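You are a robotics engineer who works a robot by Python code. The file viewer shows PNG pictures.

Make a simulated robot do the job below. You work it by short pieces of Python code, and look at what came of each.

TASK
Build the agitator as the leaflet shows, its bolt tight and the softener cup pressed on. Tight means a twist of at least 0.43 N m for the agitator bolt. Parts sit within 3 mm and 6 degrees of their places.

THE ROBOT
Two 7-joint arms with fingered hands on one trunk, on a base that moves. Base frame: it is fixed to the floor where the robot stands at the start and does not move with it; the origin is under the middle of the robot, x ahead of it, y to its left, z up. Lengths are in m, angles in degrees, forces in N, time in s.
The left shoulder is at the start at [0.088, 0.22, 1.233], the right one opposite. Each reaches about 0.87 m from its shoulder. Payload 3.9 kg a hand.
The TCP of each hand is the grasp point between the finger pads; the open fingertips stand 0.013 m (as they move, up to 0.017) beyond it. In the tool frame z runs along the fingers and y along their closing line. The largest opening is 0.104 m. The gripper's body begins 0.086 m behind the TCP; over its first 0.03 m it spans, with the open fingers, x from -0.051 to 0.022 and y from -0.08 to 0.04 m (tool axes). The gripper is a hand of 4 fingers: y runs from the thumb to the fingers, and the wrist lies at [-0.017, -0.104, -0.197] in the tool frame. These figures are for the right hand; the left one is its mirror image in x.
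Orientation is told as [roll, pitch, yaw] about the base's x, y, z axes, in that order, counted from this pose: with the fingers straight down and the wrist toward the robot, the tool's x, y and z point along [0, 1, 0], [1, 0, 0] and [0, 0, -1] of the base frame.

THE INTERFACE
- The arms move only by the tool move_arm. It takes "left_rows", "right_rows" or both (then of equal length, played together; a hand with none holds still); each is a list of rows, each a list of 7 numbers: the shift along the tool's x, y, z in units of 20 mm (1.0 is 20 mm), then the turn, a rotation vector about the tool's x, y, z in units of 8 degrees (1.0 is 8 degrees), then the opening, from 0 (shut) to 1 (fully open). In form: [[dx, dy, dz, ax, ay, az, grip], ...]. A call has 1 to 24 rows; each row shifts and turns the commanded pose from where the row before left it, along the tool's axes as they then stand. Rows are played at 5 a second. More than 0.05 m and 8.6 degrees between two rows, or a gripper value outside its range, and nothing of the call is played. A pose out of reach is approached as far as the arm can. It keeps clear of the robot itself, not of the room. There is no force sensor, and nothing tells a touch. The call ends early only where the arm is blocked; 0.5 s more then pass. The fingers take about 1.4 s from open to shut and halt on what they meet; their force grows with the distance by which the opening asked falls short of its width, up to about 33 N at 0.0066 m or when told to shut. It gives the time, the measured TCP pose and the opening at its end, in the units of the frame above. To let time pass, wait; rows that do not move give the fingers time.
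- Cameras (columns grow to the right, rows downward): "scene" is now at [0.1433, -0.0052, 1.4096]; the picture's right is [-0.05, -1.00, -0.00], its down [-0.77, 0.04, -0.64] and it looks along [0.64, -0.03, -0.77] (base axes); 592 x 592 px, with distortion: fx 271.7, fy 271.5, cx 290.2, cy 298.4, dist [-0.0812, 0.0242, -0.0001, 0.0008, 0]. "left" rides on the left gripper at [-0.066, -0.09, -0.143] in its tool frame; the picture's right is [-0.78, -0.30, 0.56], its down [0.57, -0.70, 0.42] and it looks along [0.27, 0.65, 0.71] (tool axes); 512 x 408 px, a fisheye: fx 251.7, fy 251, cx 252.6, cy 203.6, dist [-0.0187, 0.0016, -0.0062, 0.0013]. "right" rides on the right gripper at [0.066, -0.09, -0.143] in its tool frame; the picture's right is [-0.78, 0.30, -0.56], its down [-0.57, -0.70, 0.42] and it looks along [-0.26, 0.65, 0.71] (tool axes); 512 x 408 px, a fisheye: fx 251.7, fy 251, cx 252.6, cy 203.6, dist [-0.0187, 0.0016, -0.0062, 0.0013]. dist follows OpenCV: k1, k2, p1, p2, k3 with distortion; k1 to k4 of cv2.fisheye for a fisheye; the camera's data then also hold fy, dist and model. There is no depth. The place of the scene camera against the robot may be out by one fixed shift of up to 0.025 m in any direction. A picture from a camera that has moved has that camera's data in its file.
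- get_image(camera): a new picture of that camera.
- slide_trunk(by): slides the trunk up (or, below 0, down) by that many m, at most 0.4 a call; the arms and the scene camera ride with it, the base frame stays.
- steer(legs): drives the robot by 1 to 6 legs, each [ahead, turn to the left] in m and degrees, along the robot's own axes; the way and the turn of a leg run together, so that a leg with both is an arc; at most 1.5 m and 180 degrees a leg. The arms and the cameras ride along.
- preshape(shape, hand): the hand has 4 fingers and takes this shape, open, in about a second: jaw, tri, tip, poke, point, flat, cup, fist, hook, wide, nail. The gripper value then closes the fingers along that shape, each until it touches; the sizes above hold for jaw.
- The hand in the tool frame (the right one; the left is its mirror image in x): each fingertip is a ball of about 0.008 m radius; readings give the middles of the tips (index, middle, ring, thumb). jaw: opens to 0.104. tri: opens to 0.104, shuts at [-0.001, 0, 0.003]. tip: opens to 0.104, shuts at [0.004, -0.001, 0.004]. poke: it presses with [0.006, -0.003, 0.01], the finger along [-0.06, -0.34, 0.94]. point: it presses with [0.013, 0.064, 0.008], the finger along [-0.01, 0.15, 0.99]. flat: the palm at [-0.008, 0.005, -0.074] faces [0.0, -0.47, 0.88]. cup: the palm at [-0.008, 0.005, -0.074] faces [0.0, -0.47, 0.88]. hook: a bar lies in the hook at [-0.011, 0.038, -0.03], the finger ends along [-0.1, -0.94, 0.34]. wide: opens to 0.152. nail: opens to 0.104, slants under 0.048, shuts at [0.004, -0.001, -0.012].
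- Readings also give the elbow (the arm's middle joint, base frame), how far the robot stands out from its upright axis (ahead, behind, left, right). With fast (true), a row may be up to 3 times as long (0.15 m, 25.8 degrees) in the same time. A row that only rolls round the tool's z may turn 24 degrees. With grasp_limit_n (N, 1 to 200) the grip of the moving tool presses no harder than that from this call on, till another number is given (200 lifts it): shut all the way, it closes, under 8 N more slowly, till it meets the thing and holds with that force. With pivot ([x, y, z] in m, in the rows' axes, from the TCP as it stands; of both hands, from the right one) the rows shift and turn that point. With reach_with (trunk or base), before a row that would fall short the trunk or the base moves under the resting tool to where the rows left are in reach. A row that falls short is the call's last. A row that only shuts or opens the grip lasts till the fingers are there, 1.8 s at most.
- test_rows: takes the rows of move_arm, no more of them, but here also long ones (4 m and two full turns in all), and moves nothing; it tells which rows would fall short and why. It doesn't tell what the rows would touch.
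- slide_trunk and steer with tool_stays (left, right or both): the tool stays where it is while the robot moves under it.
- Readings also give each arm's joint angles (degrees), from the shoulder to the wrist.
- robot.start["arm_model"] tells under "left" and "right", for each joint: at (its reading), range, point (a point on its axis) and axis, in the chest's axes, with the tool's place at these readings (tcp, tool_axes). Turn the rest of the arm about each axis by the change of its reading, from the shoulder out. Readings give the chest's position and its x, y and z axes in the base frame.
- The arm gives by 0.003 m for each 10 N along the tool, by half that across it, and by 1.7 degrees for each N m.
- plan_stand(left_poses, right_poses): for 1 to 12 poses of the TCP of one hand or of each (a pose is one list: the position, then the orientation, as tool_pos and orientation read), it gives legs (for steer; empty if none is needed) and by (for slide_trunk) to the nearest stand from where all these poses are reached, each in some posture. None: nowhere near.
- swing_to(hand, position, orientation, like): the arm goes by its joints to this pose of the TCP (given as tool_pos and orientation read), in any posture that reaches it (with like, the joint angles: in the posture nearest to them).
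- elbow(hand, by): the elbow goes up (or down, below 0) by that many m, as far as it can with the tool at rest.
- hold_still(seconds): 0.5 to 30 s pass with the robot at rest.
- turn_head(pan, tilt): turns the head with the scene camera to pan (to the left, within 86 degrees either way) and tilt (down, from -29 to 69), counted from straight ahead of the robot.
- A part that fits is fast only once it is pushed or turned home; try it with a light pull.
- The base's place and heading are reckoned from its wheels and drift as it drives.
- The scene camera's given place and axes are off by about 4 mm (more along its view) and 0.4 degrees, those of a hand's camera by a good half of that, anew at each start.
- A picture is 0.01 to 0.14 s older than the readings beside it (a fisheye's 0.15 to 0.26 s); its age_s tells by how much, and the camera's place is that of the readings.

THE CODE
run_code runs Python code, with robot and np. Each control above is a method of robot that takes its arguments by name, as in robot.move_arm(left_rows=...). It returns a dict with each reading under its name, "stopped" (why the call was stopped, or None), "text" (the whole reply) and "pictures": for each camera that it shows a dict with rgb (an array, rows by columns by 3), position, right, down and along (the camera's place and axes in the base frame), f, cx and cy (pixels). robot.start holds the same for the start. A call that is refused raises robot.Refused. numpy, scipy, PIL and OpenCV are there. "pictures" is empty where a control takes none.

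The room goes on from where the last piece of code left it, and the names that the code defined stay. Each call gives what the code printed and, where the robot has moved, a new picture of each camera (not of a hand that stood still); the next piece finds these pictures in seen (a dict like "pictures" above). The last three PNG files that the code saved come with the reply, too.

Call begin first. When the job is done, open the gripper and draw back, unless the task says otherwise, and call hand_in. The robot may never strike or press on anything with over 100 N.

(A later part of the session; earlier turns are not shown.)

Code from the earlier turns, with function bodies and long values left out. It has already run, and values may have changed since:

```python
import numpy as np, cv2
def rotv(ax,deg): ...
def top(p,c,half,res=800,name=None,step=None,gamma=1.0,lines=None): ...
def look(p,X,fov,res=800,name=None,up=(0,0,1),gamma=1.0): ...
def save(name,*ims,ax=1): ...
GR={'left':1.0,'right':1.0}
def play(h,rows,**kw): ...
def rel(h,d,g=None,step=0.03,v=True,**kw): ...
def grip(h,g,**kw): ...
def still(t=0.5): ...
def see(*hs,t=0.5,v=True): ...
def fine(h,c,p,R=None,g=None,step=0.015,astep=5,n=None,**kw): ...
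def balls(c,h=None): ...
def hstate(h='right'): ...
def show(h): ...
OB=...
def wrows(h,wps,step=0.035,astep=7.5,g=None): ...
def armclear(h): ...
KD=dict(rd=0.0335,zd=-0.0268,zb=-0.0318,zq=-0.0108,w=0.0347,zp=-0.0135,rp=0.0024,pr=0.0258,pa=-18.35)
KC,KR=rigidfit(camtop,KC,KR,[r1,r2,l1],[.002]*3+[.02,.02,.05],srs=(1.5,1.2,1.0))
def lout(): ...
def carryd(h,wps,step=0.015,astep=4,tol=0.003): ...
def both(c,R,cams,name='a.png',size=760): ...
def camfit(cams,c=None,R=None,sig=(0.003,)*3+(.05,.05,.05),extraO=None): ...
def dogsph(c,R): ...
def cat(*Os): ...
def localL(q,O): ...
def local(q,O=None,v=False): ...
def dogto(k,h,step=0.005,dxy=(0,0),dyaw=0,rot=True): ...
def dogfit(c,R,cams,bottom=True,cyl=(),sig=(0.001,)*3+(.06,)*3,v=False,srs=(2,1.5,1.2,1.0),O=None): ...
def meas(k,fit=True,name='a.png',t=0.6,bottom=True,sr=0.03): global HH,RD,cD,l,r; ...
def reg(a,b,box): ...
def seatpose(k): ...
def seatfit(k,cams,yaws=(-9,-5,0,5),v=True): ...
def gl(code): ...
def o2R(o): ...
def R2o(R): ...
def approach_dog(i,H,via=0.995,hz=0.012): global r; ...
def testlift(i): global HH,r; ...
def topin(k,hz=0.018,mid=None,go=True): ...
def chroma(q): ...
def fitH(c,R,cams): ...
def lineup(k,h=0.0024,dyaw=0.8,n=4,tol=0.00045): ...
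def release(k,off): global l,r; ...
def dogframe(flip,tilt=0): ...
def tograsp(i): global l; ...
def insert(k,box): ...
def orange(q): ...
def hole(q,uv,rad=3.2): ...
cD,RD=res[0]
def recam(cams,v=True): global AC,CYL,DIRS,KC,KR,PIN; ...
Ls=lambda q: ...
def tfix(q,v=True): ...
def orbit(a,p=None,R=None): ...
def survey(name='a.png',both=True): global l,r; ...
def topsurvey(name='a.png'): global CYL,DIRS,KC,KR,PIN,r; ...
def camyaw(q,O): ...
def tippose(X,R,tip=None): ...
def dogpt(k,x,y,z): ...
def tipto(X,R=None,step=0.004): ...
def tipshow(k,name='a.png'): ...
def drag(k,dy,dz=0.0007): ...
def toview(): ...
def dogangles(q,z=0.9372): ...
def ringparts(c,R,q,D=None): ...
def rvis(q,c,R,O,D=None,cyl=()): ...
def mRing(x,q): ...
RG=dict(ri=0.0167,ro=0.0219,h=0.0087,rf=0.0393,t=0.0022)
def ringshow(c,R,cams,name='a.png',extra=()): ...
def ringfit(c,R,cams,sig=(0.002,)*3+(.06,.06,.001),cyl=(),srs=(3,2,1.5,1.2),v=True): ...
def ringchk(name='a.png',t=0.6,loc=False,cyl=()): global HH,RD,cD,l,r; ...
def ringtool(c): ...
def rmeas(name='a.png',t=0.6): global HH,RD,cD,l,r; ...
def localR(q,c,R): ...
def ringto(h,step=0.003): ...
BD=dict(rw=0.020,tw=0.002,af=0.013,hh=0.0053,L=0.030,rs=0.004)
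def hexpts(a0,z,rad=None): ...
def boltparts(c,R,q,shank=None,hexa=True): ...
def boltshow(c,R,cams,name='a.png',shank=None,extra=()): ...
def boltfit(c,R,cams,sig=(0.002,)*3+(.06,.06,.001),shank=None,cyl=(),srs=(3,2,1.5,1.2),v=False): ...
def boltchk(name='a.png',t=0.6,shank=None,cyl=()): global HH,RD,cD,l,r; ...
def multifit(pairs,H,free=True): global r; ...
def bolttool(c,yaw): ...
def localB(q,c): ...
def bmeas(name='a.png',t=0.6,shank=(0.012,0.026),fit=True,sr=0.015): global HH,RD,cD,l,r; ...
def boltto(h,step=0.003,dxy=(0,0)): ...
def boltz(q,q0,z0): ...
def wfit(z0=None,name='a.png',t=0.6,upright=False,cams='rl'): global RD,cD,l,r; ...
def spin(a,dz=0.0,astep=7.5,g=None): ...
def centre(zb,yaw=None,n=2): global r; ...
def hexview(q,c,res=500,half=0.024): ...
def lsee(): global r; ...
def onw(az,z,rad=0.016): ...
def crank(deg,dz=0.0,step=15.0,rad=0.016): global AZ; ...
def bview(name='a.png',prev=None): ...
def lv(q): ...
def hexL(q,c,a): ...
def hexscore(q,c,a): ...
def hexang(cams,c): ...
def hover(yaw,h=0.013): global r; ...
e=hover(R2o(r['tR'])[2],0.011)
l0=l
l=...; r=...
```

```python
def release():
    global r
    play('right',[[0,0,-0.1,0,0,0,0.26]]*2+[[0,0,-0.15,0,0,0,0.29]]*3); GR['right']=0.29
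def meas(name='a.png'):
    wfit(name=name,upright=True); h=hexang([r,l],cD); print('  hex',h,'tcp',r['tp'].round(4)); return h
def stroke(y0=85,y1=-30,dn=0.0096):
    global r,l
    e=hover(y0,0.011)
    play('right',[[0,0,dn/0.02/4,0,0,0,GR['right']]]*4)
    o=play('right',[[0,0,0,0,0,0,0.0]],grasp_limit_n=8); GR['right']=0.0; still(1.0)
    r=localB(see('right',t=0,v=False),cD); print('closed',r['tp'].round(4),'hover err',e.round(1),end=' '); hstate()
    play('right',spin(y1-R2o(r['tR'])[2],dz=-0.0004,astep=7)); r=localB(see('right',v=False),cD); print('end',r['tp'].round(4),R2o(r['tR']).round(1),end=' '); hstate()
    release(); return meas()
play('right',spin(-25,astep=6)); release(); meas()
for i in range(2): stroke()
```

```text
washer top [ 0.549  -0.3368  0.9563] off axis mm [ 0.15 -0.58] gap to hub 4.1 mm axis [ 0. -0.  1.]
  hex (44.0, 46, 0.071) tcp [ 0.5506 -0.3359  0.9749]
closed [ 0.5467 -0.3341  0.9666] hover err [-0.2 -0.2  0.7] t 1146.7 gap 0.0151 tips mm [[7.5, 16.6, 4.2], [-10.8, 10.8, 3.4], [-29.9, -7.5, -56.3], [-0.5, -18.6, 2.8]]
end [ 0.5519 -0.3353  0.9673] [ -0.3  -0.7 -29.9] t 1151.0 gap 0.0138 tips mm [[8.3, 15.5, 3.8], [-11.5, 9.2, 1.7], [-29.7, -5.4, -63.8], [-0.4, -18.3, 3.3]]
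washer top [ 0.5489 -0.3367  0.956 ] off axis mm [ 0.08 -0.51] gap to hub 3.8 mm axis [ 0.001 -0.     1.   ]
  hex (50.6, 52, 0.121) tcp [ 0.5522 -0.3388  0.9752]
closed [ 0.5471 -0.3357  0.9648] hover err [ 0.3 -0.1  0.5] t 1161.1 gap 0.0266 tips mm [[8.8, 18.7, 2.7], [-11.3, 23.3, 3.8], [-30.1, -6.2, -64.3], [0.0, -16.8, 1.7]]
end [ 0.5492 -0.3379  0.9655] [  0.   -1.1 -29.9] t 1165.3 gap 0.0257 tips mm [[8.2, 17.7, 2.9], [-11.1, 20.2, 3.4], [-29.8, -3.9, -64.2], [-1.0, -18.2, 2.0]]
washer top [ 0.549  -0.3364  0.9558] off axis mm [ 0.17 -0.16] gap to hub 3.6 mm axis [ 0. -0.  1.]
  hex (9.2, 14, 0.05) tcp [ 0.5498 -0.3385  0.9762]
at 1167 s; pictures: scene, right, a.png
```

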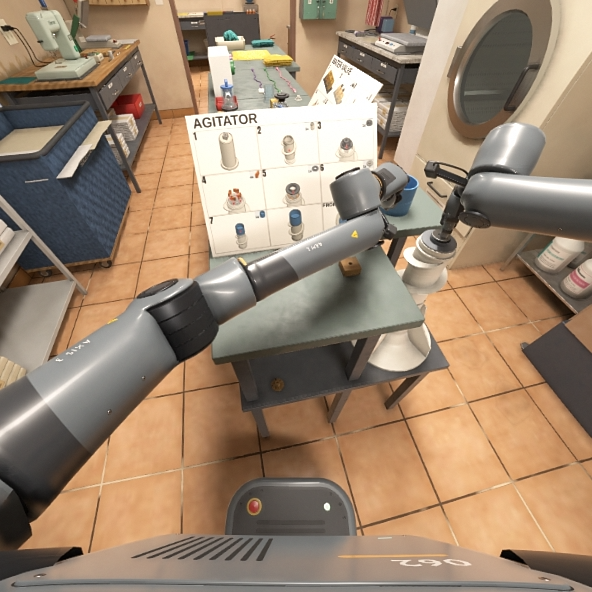

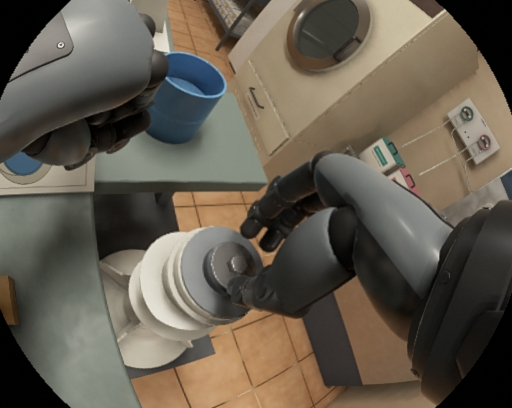

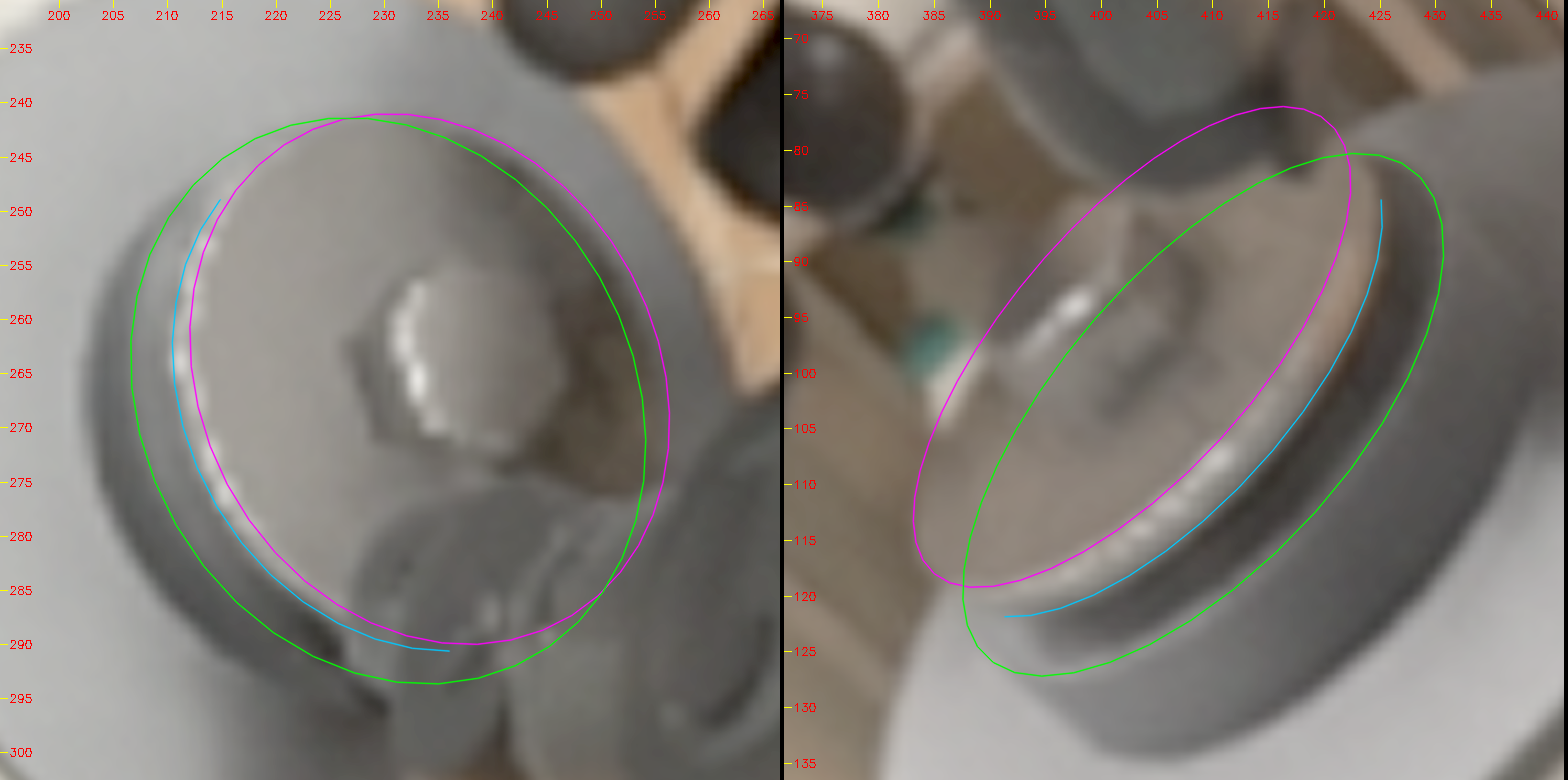

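```python
l0=l
for i in range(5): stroke()
bview('b.png',l0)
```

```text
closed [ 0.5466 -0.3329  0.9663] hover err [-0.1  0.2  0.6] t 1176.3 gap 0.0128 tips mm [[7.1, 15.6, 4.0], [-10.5, 9.3, 2.9], [-30.0, -6.9, -56.7], [-0.1, -18.0, 2.7]]
end [ 0.5533 -0.3378  0.9663] [ -0.6  -0.7 -29.5] t 1180.6 gap 0.0143 tips mm [[7.3, 15.8, 3.9], [-11.3, 6.1, 2.3], [-30.1, -4.2, -63.9], [-0.5, -20.3, 3.3]]
washer top [ 0.5491 -0.3367  0.9552] off axis mm [ 0.3  -0.51] gap to hub 3.0 mm axis [ 0. -0.  1.]
  hex (30.5, 34, 0.055) tcp [ 0.5539 -0.3399  0.9745]
closed [ 0.5482 -0.335   0.9627] hover err [0.5 0.7 0. ] t 1190.4 gap 0.03 tips mm [[9.0, 23.2, 4.7], [-11.3, 22.8, 3.6], [-29.7, -5.9, -60.4], [0.5, -23.3, 2.4]]
end [ 0.5499 -0.3391  0.9655] [  0.3  -0.5 -29.9] t 1194.7 gap 0.0239 tips mm [[7.6, 18.6, 3.5], [-10.6, 20.9, 3.1], [-30.2, -3.9, -64.2], [-0.7, -18.3, 1.9]]
washer top [ 0.5491 -0.3365  0.955 ] off axis mm [ 0.27 -0.31] gap to hub 2.8 mm axis [ 0.001 -0.001  1.   ]
  hex (56.6, 58, 0.119) tcp [ 0.5504 -0.3386  0.9741]
closed [ 0.5472 -0.3354  0.9649] hover err [-0.1 -0.2  0.8] t 1205.9 gap 0.0154 tips mm [[8.1, 18.2, 3.5], [-11.1, 9.3, 3.2], [-30.2, -7.3, -57.0], [0.2, -16.8, 3.0]]
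end [ 0.5502 -0.3357  0.9654] [ -0.8  -0.6 -29.6] t 1210.2 gap 0.0145 tips mm [[7.9, 17.7, 3.8], [-11.3, 7.2, 1.7], [-30.4, -4.3, -64.0], [-1.5, -17.6, 3.1]]
washer top [ 0.549  -0.3367  0.9546] off axis mm [ 0.22 -0.46] gap to hub 2.4 mm axis [ 0.001 -0.     1.   ]
  hex (5.1, 0, 0.036) tcp [ 0.5511 -0.3385  0.9746]
closed [ 0.5483 -0.3329  0.9661] hover err [-0.1  0.1  0.1] t 1221.1 gap 0.0158 tips mm [[7.8, 17.2, 3.0], [-10.2, 9.0, 2.4], [-30.5, -6.9, -55.2], [0.7, -17.9, 2.8]]
end [ 0.5506 -0.3414  0.9653] [ -0.6  -1.  -29.6] t 1225.4 gap 0.0149 tips mm [[7.9, 16.7, 2.9], [-11.0, 5.2, 1.5], [-29.8, -4.0, -64.7], [-2.6, -17.9, 2.8]]
washer top [ 0.5491 -0.3368  0.9543] off axis mm [ 0.25 -0.56] gap to hub 2.1 mm axis [ 0. -0.  1.]
  hex (45.8, 44, 0.077) tcp [ 0.5523 -0.3424  0.9728]
closed [ 0.5484 -0.3354  0.9631] hover err [0.2 0.1 0.7] t 1237.3 gap 0.0278 tips mm [[8.9, 20.3, 2.5], [-10.9, 21.9, 3.7], [-30.0, -5.4, -63.0], [0.4, -16.6, 2.3]]
end [ 0.5504 -0.3359  0.9646] [ -0.1  -0.6 -29.3] t 1241.5 gap 0.0257 tips mm [[7.4, 19.1, 2.4], [-11.5, 21.0, 3.9], [-29.7, -5.1, -64.4], [-0.1, -17.6, 2.0]]
washer top [ 0.5489 -0.3365  0.954 ] off axis mm [ 0.05 -0.3 ] gap to hub 1.8 mm axis [ 0.001 -0.001  1.   ]
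  hex (47.6, 48, 0.116) tcp [ 0.5497 -0.3379  0.9733]
at 1243 s; pictures: scene, right, a.png, b.png
```

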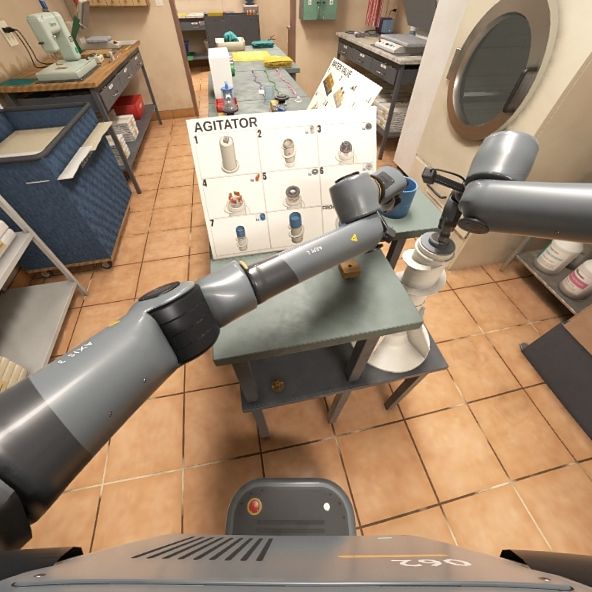

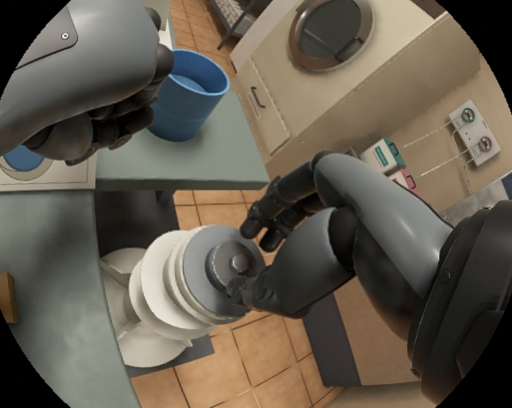

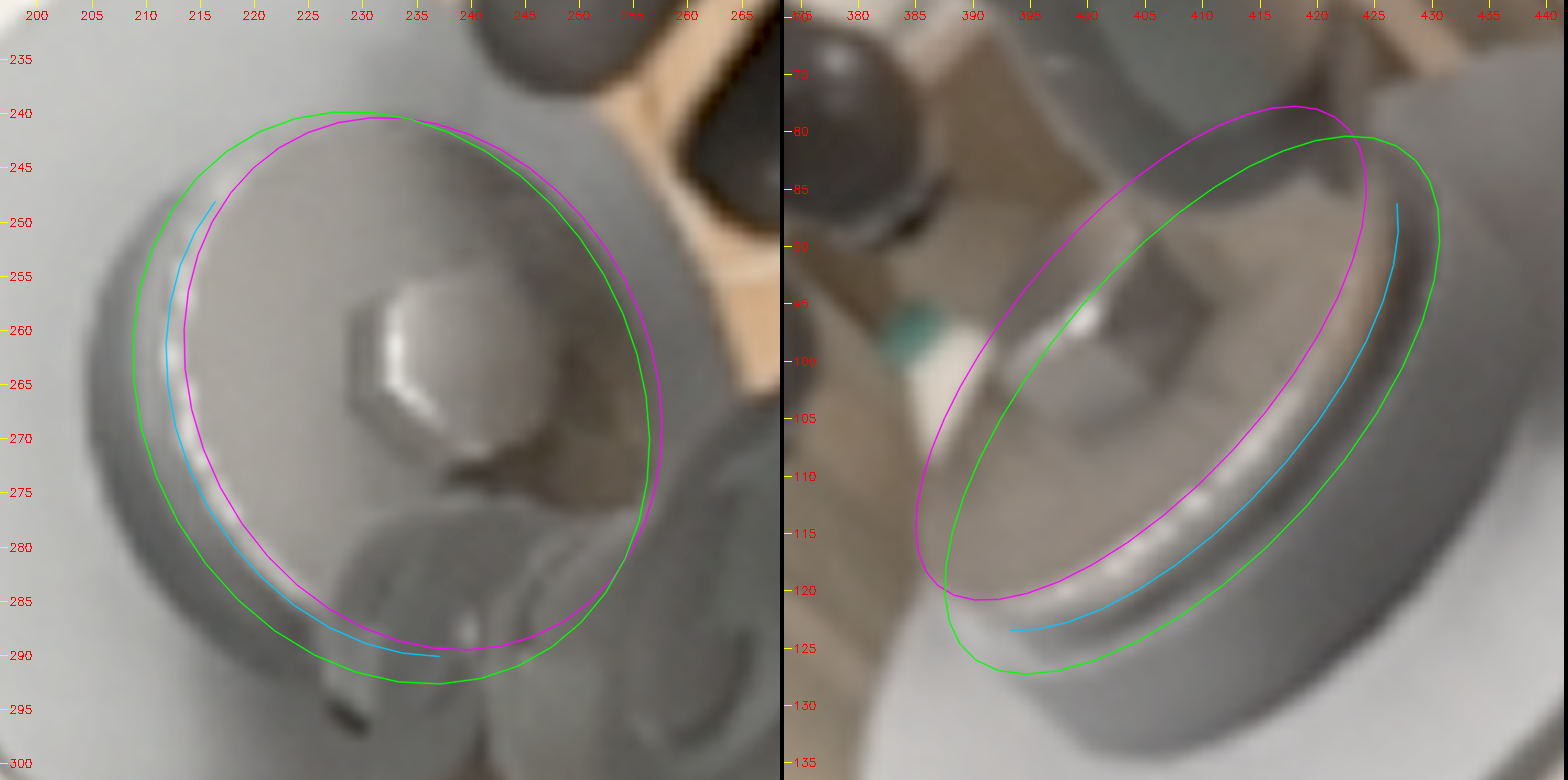

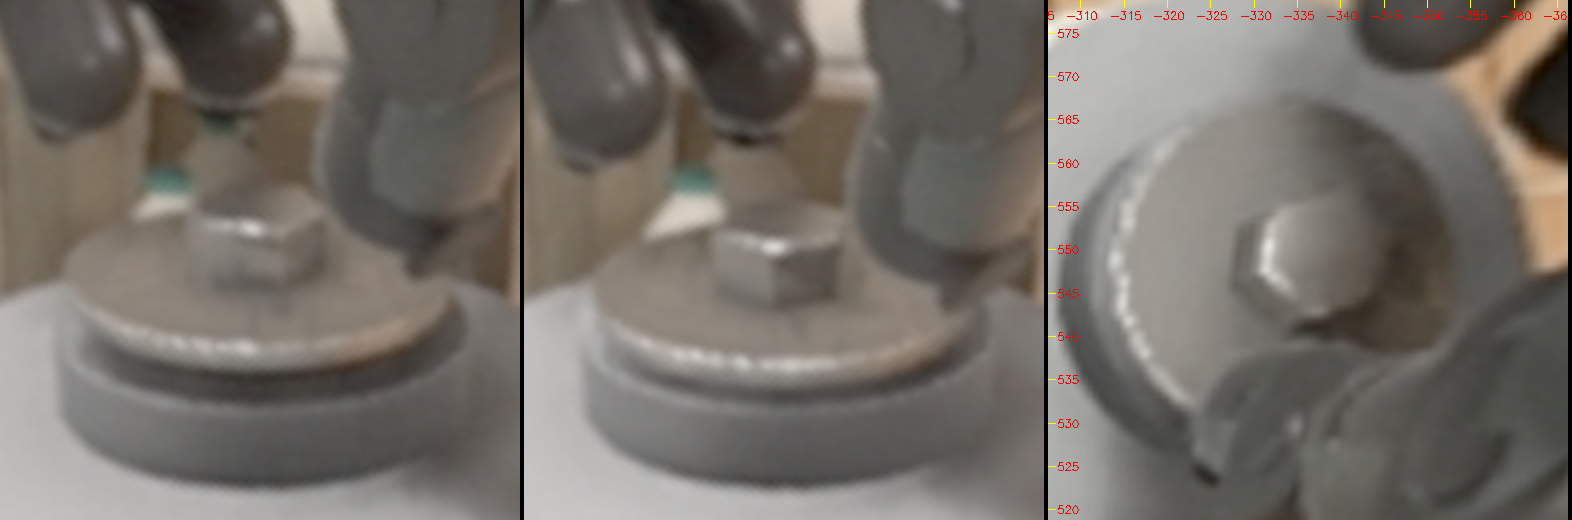

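```python
def release():
    play('right',[[0,0,-0.1,0,0,0,0.24]]*2+[[0,0,-0.15,0,0,0,0.255]]*3); GR['right']=0.255
grip('right',0.255); r=localB(see('right',v=False),cD)
l0=l
for i in range(4): stroke(dn=0.0088)
bview('b.png',l0)
```

```text
right gap 0.0252 tips [[0.0092, 0.0202, 0.0036], [-0.0113, 0.0204, 0.0045], [-0.0295, -0.0063, -0.0554], [-0.0002, -0.0201, 0.0034]]
closed [ 0.5477 -0.3337  0.965 ] hover err [ 0.2 -0.3 -0.4] t 1253.6 gap 0.0145 tips mm [[8.2, 16.3, 4.0], [-11.2, 9.3, 3.3], [-29.9, -6.9, -57.3], [-0.2, -18.4, 3.7]]
end [ 0.551  -0.3404  0.9647] [ -0.4  -1.  -29.6] t 1257.9 gap 0.012 tips mm [[7.8, 15.7, 4.0], [-11.1, 6.2, 2.5], [-30.4, -4.1, -63.7], [-1.9, -18.1, 2.8]]
washer top [ 0.5491 -0.3365  0.9537] off axis mm [ 0.25 -0.28] gap to hub 1.5 mm axis [0. 0. 1.]
  hex (10.1, 14, 0.068) tcp [ 0.5513 -0.3409  0.9732]
closed [ 0.5483 -0.3334  0.9646] hover err [-0.5  0.1 -0.7] t 1268.2 gap 0.0134 tips mm [[8.1, 17.0, 4.9], [-10.7, 6.7, 3.6], [-30.1, -7.3, -58.2], [0.7, -18.8, 2.7]]
end [ 0.5522 -0.3384  0.965 ] [ -0.   -0.9 -30.1] t 1272.8 gap 0.0126 tips mm [[8.5, 16.3, 4.0], [-11.9, 5.2, 1.7], [-30.1, -4.9, -63.7], [-0.1, -19.8, 3.2]]
washer top [ 0.5491 -0.3368  0.9532] off axis mm [ 0.28 -0.59] gap to hub 1.0 mm axis [ 0. -0.  1.]
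  hex (20.9, 26, 0.068) tcp [ 0.5516 -0.3415  0.9731]
closed [ 0.5468 -0.3337  0.964 ] hover err [-0.9 -0.1 -0.1] t 1282.8 gap 0.0143 tips mm [[8.1, 17.2, 3.5], [-10.6, 9.4, 2.7], [-29.8, -6.5, -56.9], [0.3, -17.9, 3.3]]
end [ 0.5516 -0.3379  0.9645] [ -0.5  -0.5 -30.1] t 1287.2 gap 0.0131 tips mm [[7.9, 15.9, 3.0], [-10.9, 5.7, 1.9], [-30.7, -4.4, -63.9], [-0.3, -19.1, 3.2]]
washer top [ 0.5486 -0.3361  0.9519] off axis mm [-0.25  0.12] gap to hub -0.3 mm axis [-0.001  0.001  1.   ]
  hex (28.0, 30, 0.087) tcp [ 0.5513 -0.3399  0.9735]
closed [ 0.5477 -0.3334  0.9637] hover err [-0.3 -0.5 -0.4] t 1298.1 gap 0.0172 tips mm [[8.2, 18.6, 4.3], [-10.6, 10.0, 2.4], [-30.1, -7.6, -56.6], [-0.4, -16.2, 3.3]]
end [ 0.5505 -0.3382  0.9636] [ -0.5  -1.1 -29.9] t 1302.4 gap 0.0152 tips mm [[8.2, 18.1, 3.3], [-10.0, 5.9, 1.9], [-30.3, -3.8, -63.7], [-0.4, -17.6, 2.0]]
washer top [ 0.5491 -0.3367  0.9524] off axis mm [ 0.24 -0.52] gap to hub 0.3 mm axis [ 0. -0.  1.]
  hex (45.9, 44, 0.094) tcp [ 0.5508 -0.3421  0.9707]
at 1304 s; pictures: scene, right, a.png, b.png
```

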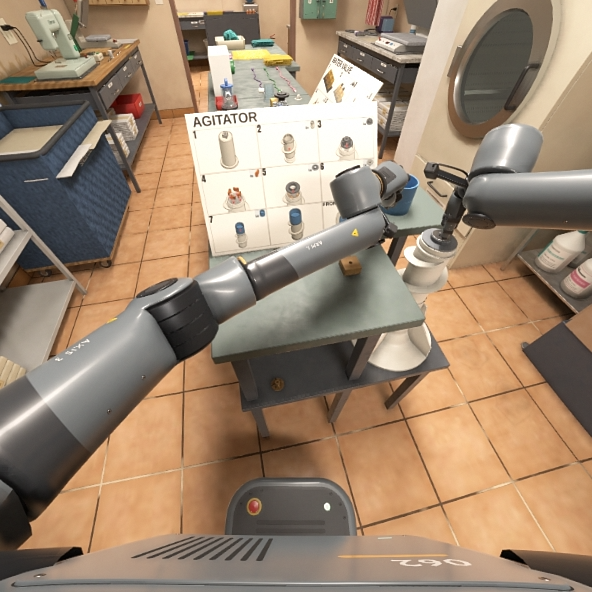

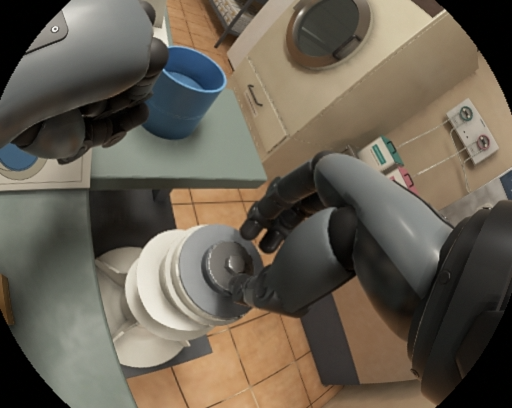

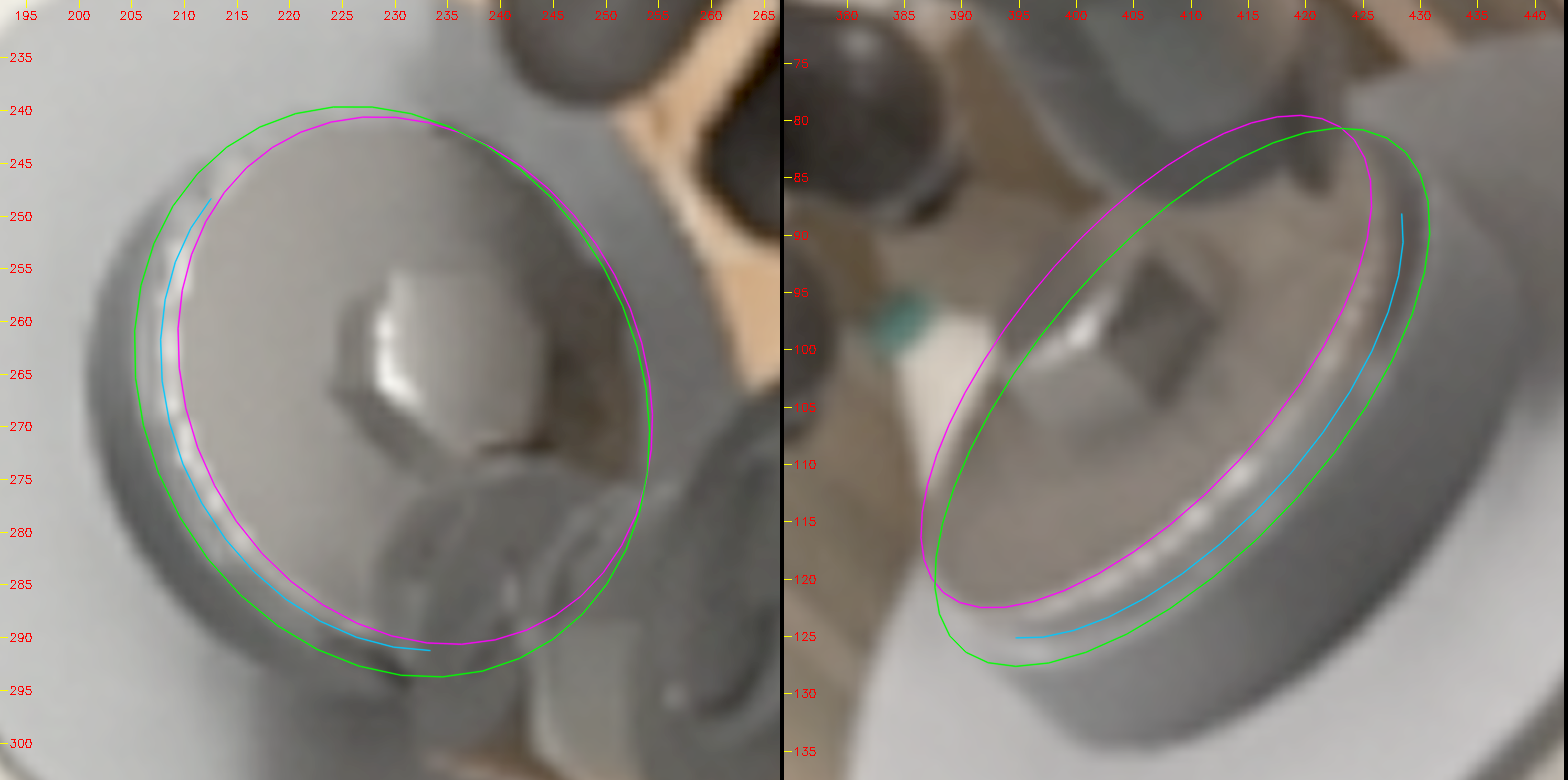

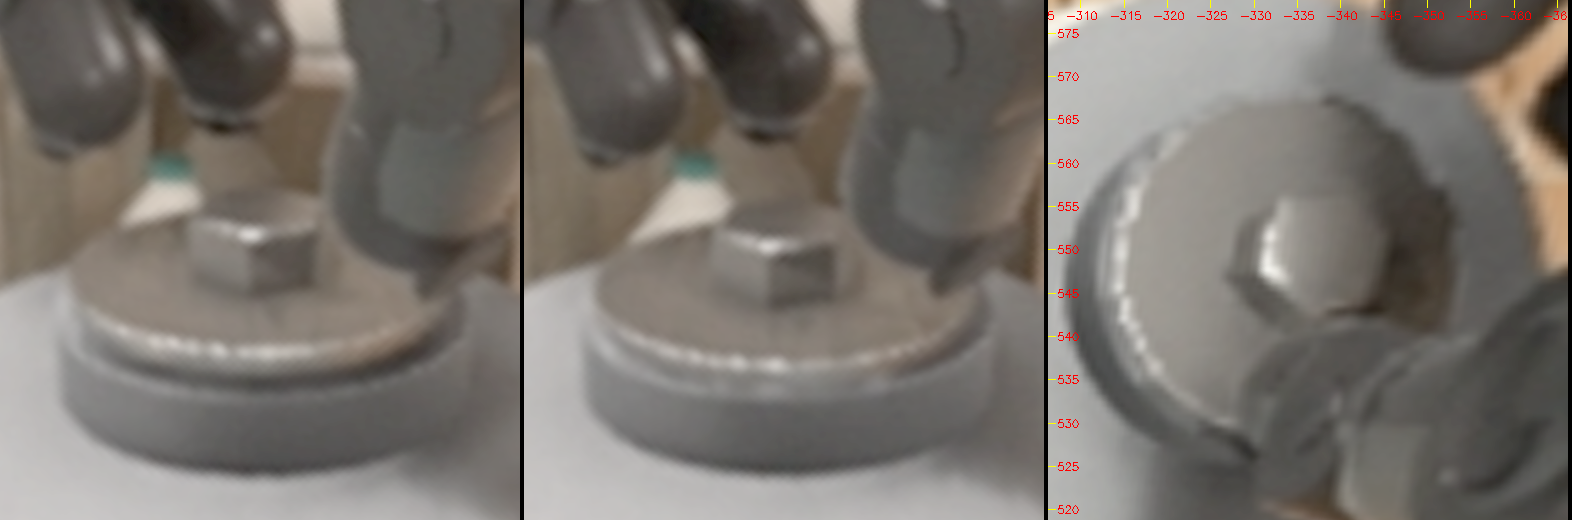

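```python
def stroke2(y0=85,steps=(-23,)*5,dn=0.0088):
    global r,l
    e=hover(y0,0.011)
    play('right',[[0,0,dn/0.02/4,0,0,0,GR['right']]]*4)
    o=play('right',[[0,0,0,0,0,0,0.0]],grasp_limit_n=8); GR['right']=0.0; still(1.0)
    r,l=see('right','left',t=0,v=False); r,l=localB(r,cD),localB(l,cD); print('closed',r['tp'].round(4),hexang([r,l],cD),end=' '); hstate(); L_=[l]
    for a in steps:
        play('right',spin(a,dz=-0.00007,astep=6)); r,l=see('right','left',v=False); r,l=localB(r,cD),localB(l,cD); print(a,r['tp'].round(4),R2o(r['tR']).round(1),hexang([r,l],cD),hexang([r],cD),hexang([l],cD)); L_.append(l)
    release(); h=meas()
    save('b.png',*[look(q,cD+[0,0,0.002],12,res=260,gamma=0.6) for q in L_])
    return h
stroke2()
```

```text
closed [ 0.5485 -0.3338  0.9631] (3.1, 58, 0.06) t 1313.3 gap 0.0162 tips mm [[8.3, 17.7, 4.0], [-10.9, 8.4, 3.3], [-30.4, -7.2, -56.0], [-0.3, -17.1, 3.7]]
-23 [ 0.5488 -0.3352  0.9626] [ 0.  -0.9 62.5] (21.2, 16, 0.04) (32.5, 32, 0.02) (16.3, 14, 0.037)
-23 [ 0.5494 -0.3353  0.9626] [ 0.2 -0.8 39.6] (7.4, 12, 0.067) (9.7, 12, 0.05) (1.8, 56, 0.021)
-23 [ 0.5495 -0.3361  0.9632] [-0.3 -0.8 16.4] (39.5, 38, 0.054) (38.6, 36, 0.023) (40.1, 40, 0.032)
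-23 [ 0.55   -0.3383  0.9628] [-0.4 -0.9 -6.5] (45.0, 40, 0.035) (0.7, 0, 0.009) (42.6, 42, 0.036)
-23 [ 0.5489 -0.3392  0.9632] [ -0.2  -1.  -29.6] (48.6, 48, 0.104) (46.1, 44, 0.044) (50.4, 48, 0.063)
washer top [ 0.5485 -0.3373  0.9515] off axis mm [-0.31 -1.12] gap to hub -0.7 mm axis [-0.001  0.001  1.   ]
  hex (43.6, 42, 0.119) tcp [ 0.549  -0.3402  0.9717]
at 1323 s; pictures: scene, right, a.png, b.png
```

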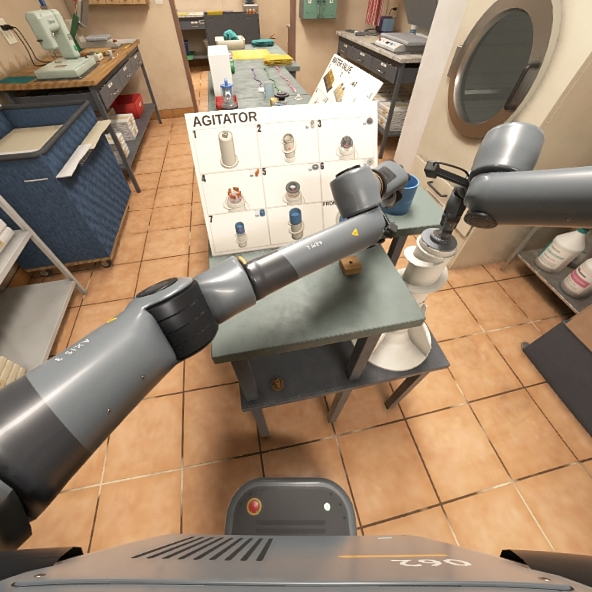

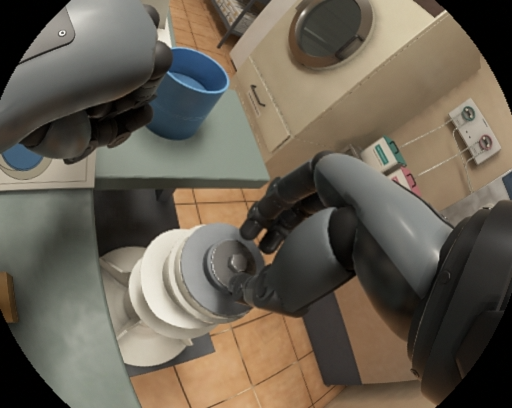

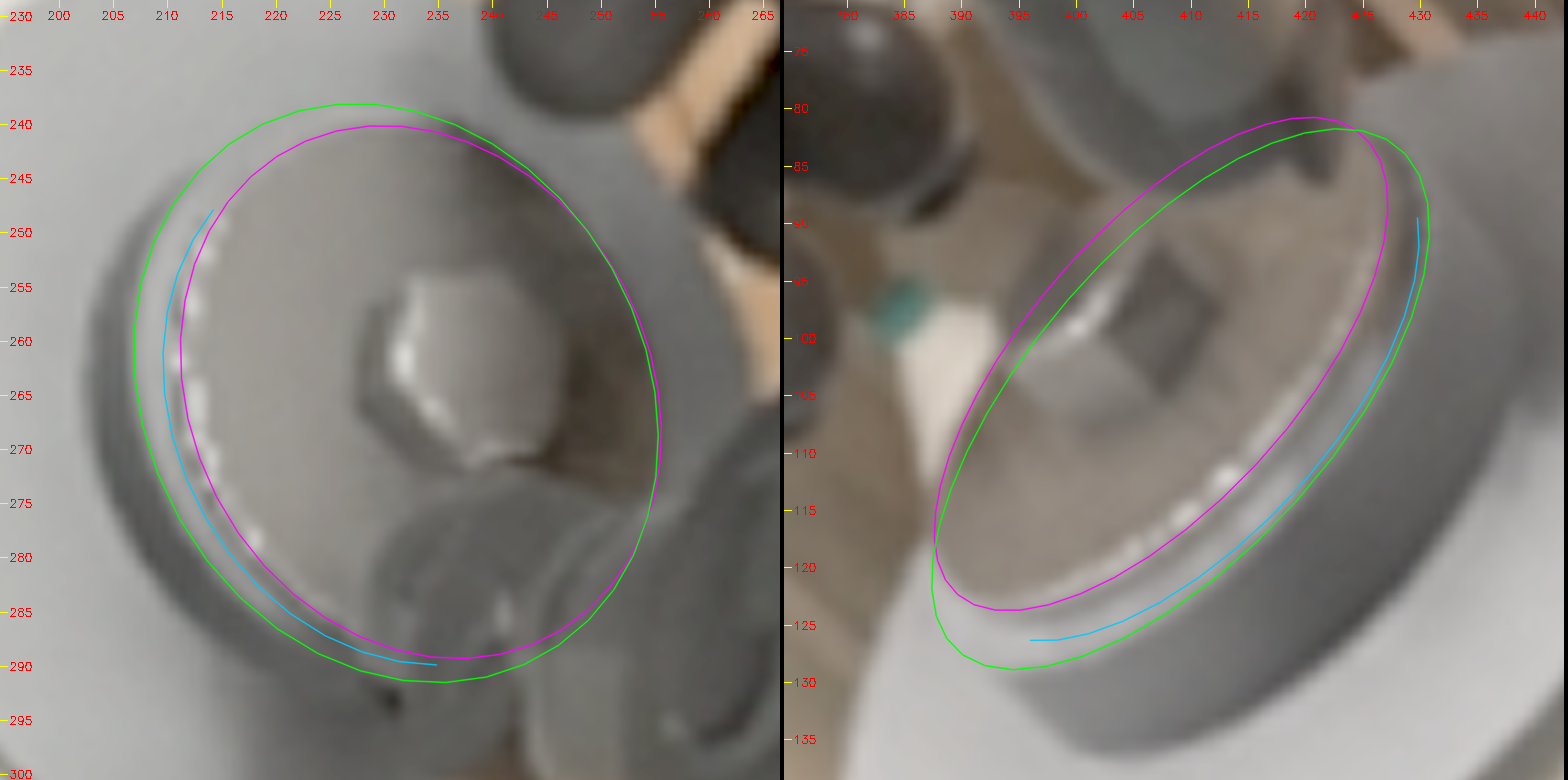

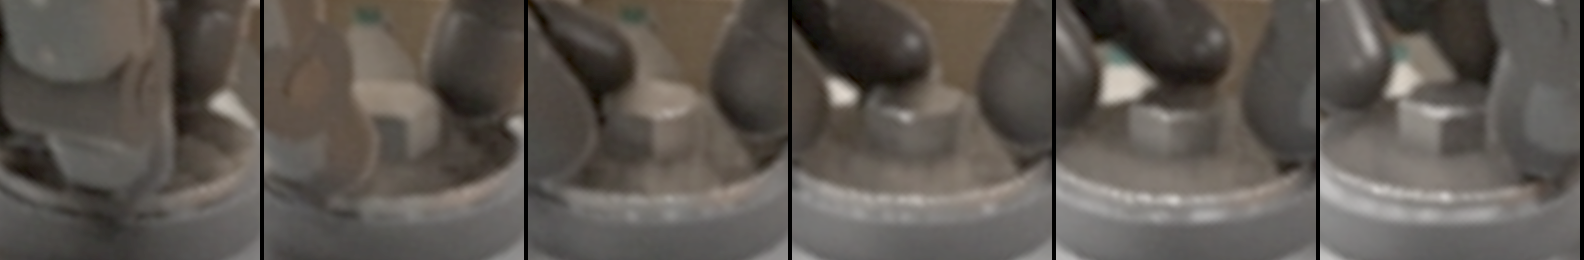

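```python
print(RG,BD,KD)
cD[:2]=KC[:2]+[0.0002,-0.0004]; cD[2]=0.9521
l0=l
stroke2()
bview('c.png',l0)
```

```text
{'ri': 0.0167, 'ro': 0.0219, 'h': 0.0087, 'rf': 0.0393, 't': 0.003} {'rw': 0.02, 'tw': 0.0028, 'af': 0.013, 'hh': 0.006, 'L': np.float64(0.029455183104755738), 'rs': np.float64(0.0036588093461301626)} {'rd': 0.0336, 'zd': -0.0273, 'zb': -0.0327, 'zq': -0.0109, 'w': 0.0353, 'zp': -0.0135, 'rp': 0.0026, 'pr': 0.0256, 'pa': -18.8}
closed [ 0.5473 -0.3327  0.9632] (58.5, 54, 0.018) t 1332.4 gap 0.0176 tips mm [[8.8, 16.3, 4.3], [-10.9, 9.2, 3.1], [-30.7, -6.9, -56.5], [-0.1, -19.9, 2.1]]
-23 [ 0.5487 -0.3341  0.963 ] [-0.1 -1.3 62.3] (52.0, 2, 0.028) (48.0, 42, 0.027) (4.0, 2, 0.012)
-23 [ 0.5496 -0.3347  0.9626] [-0.2 -1.2 39.4] (45.0, 46, 0.149) (45.3, 44, 0.113) (43.9, 46, 0.036)
-23 [ 0.5499 -0.3353  0.9631] [-0.  -1.5 16.2] (50.8, 48, 0.073) (45.8, 46, 0.053) (58.2, 50, 0.038)
-23 [ 0.5509 -0.3369  0.9634] [-0.4 -1.4 -6.6] (54.3, 48, 0.044) (52.1, 42, 0.013) (55.1, 52, 0.032)
-23 [ 0.5504 -0.3383  0.9633] [ -0.5  -1.2 -29.7] (47.7, 50, 0.099) (42.9, 42, 0.055) (52.4, 52, 0.058)
washer top [ 0.5481 -0.3363  0.9533] off axis mm [-0.7  -0.12] gap to hub 1.1 mm axis [-0. -0.  1.]
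  hex (45.6, 44, 0.146) tcp [ 0.5489 -0.3387  0.9715]
at 1343 s; pictures: scene, a.png, b.png, c.png
```

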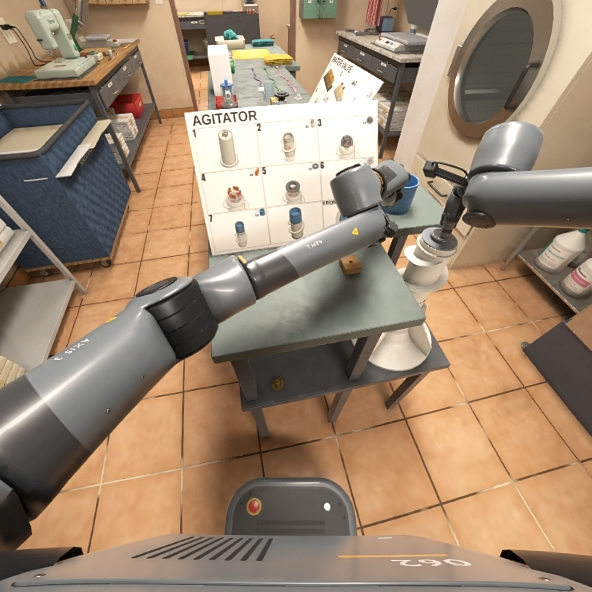

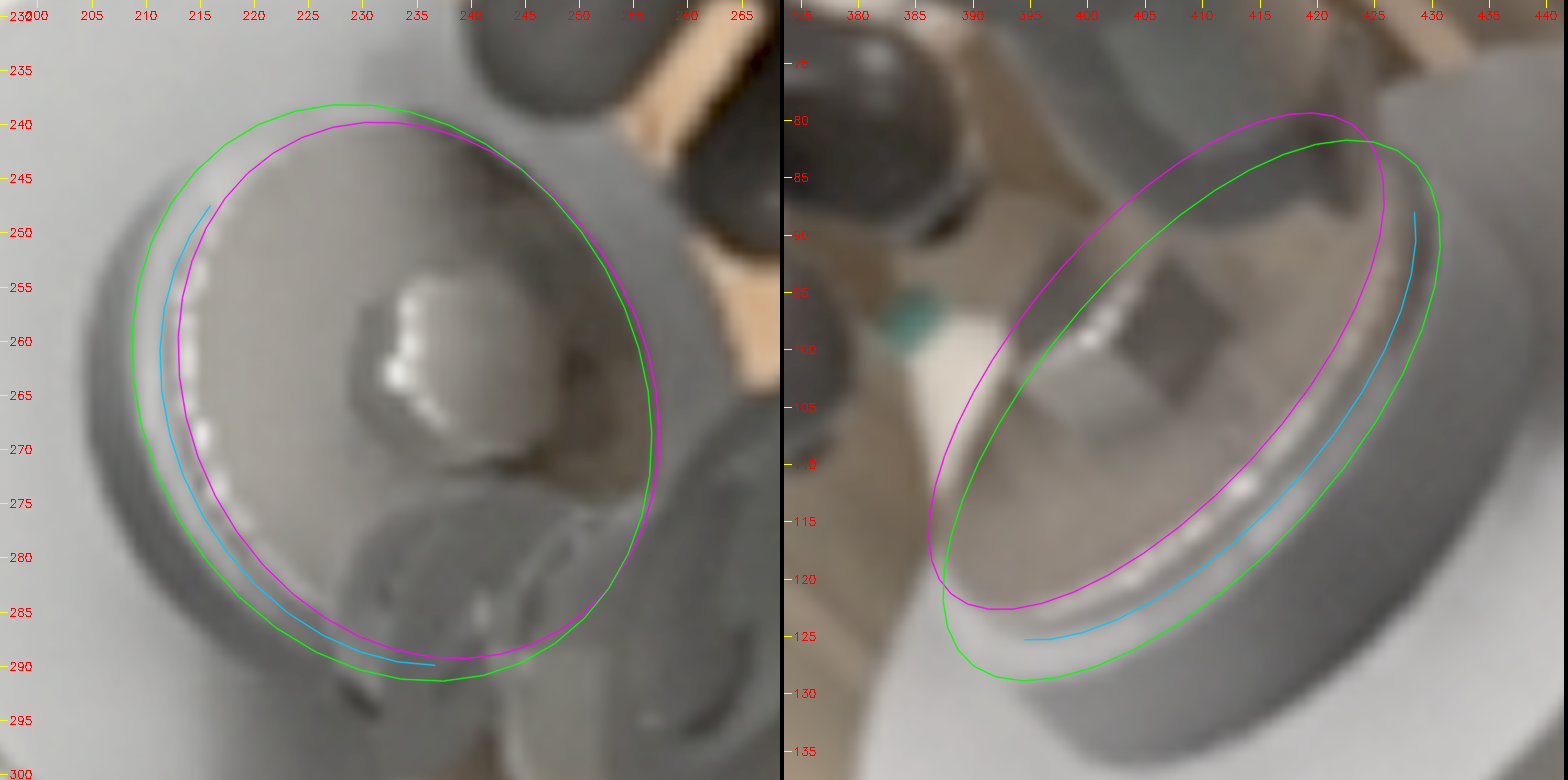

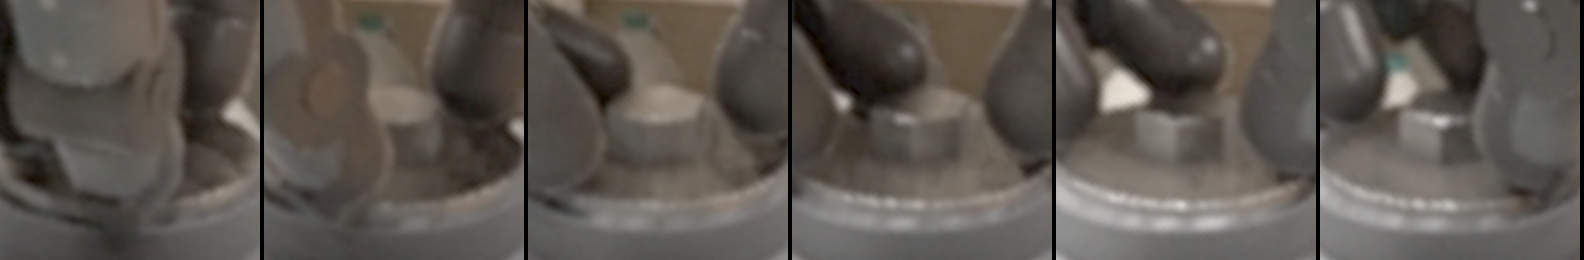

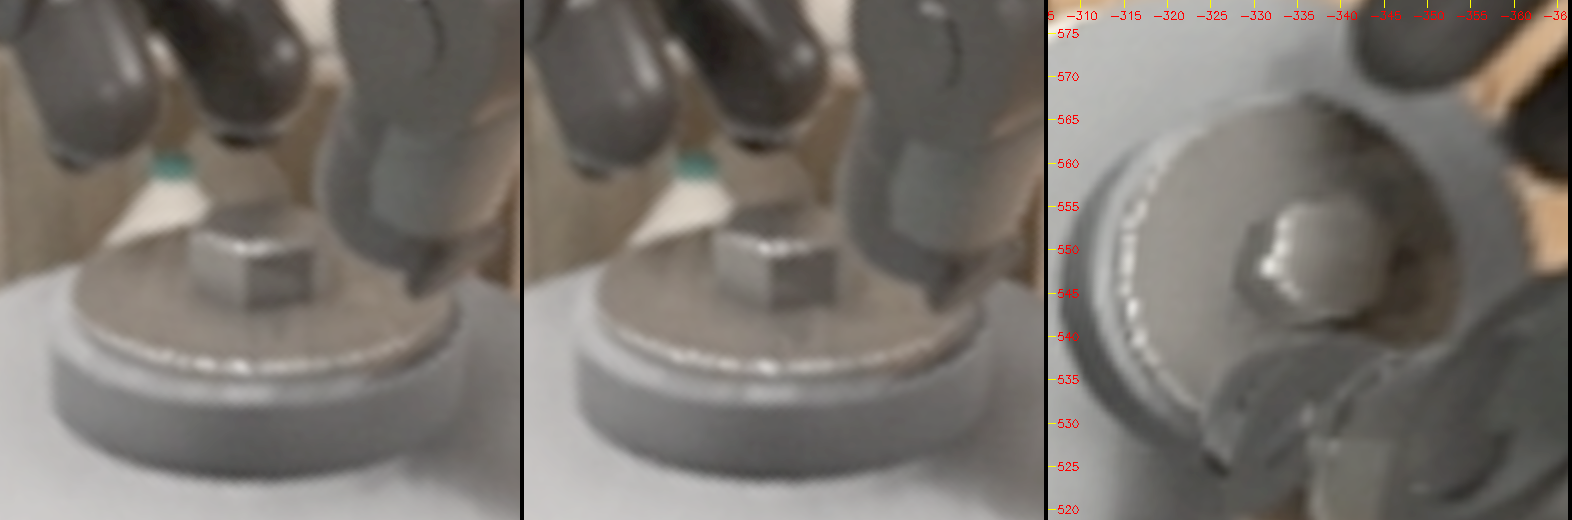

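```python
cD=np.array([KC[0]+0.0002,KC[1]-0.0004,0.9521]); lseat=l; rseat=r
rel('right',[0,0,0.05]); 
r=see('right',v=False)
play('right',wrows('right',[([0.56,-0.38,1.04],[0,0,0])])); show('right')
lout()
l,s=see('left','scene')
save('a.png',top(l,[0.495,0.09,0.883],0.12,res=900,gamma=0.7))
print({k:(v if not hasattr(v,'shape') or v.size<20 else v.shape) for k,v in OB.items()} if isinstance(OB,dict) else OB)
```

```text
right pos [ 0.5491 -0.336   1.0218] ori [ -0.6  -0.8 -29.9] gap 0.0276 q [111.1, 84.1, -116.4, 111.3, 67.8, -61.4, 86.1] elb [ 0.14  -0.449  1.291] t 1343.8
right pos [ 0.56   -0.3821  1.0388] ori [-0.2 -0.3  0. ] gap 0.0276 q [110.8, 90.4, -114.9, 102.5, 88.3, -44.0, 36.7] elb [ 0.111 -0.464  1.285] t 1345.7
left pos [0.4663 0.0977 1.0312] ori [  0.3  -9.6 -34.7] gap 0.0 q [37.8, 53.7, -26.4, 129.5, 54.1, -75.6, 28.9] elb [0.166 0.426 1.04 ] t 1349.0
[left #630] n=71 res=0.12 corr mm [-0.4  0.5  1. ] yaw 0.08 sd [0.16 0.12 0.13] tool [0.4661 0.0989 1.0316] [  0.39  -9.58 -34.73]
[scene #631] n=133 res=0.11 corr mm [-0.4  0.8  0.4] yaw 0.01 sd [0.22 0.12 0.11] tool [ 0.0694 -0.0007  1.3348] 
{'table': ('box', array([ 0.303, -0.346,  0.8  ]), array([1.5  , 0.076, 0.883])), 'side': ('box', array([ 0.575, -0.6  ,  0.85 ]), array([ 0.81 , -0.34 ,  0.883])), 'shelf': ('box', array([ 0.305, -0.6  ,  0.49 ]), array([0.62 , 0.076, 0.53 ])), 'legL': ('box', array([0.335, 0.022, 0.   ]), array([0.375, 0.062, 0.85 ])), 'legR': ('box', array([ 0.335, -0.288,  0.   ]), array([ 0.375, -0.248,  0.85 ])), 'legRR': ('box', array([ 0.335, -0.58 ,  0.   ]), array([ 0.375, -0.54 ,  0.5  ])), 'post': ('cyl', array([ 0.5488, -0.3359]), 0.045, 0.5, 0.9365), 'abase': ('cyl', [0.5488, -0.336], 0.075, 0.5, 0.75), 'cup': ('cyl', [0.7665, -0.299], 0.046, 0.87, 0.965), 'bolt': ('cyl',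 [0.5116, -0.1346], 0.026, 0.87, 0.921), 'ring': ('cyl', [0.4196, -0.1842], 0.039, 0.87, 0.892), 'floor': ('box', array([-5, -5, -1]), array([5, 5, 0])), 'auger': ('cyl', array([ 0.5489, -0.3361]), 0.062, 0.75, 0.915), 'boss': ('cyl', array([ 0.5488, -0.3359]), 0.016, 0.5, 0.9485)}
at 1350 s; pictures: scene, right, left, a.png
```

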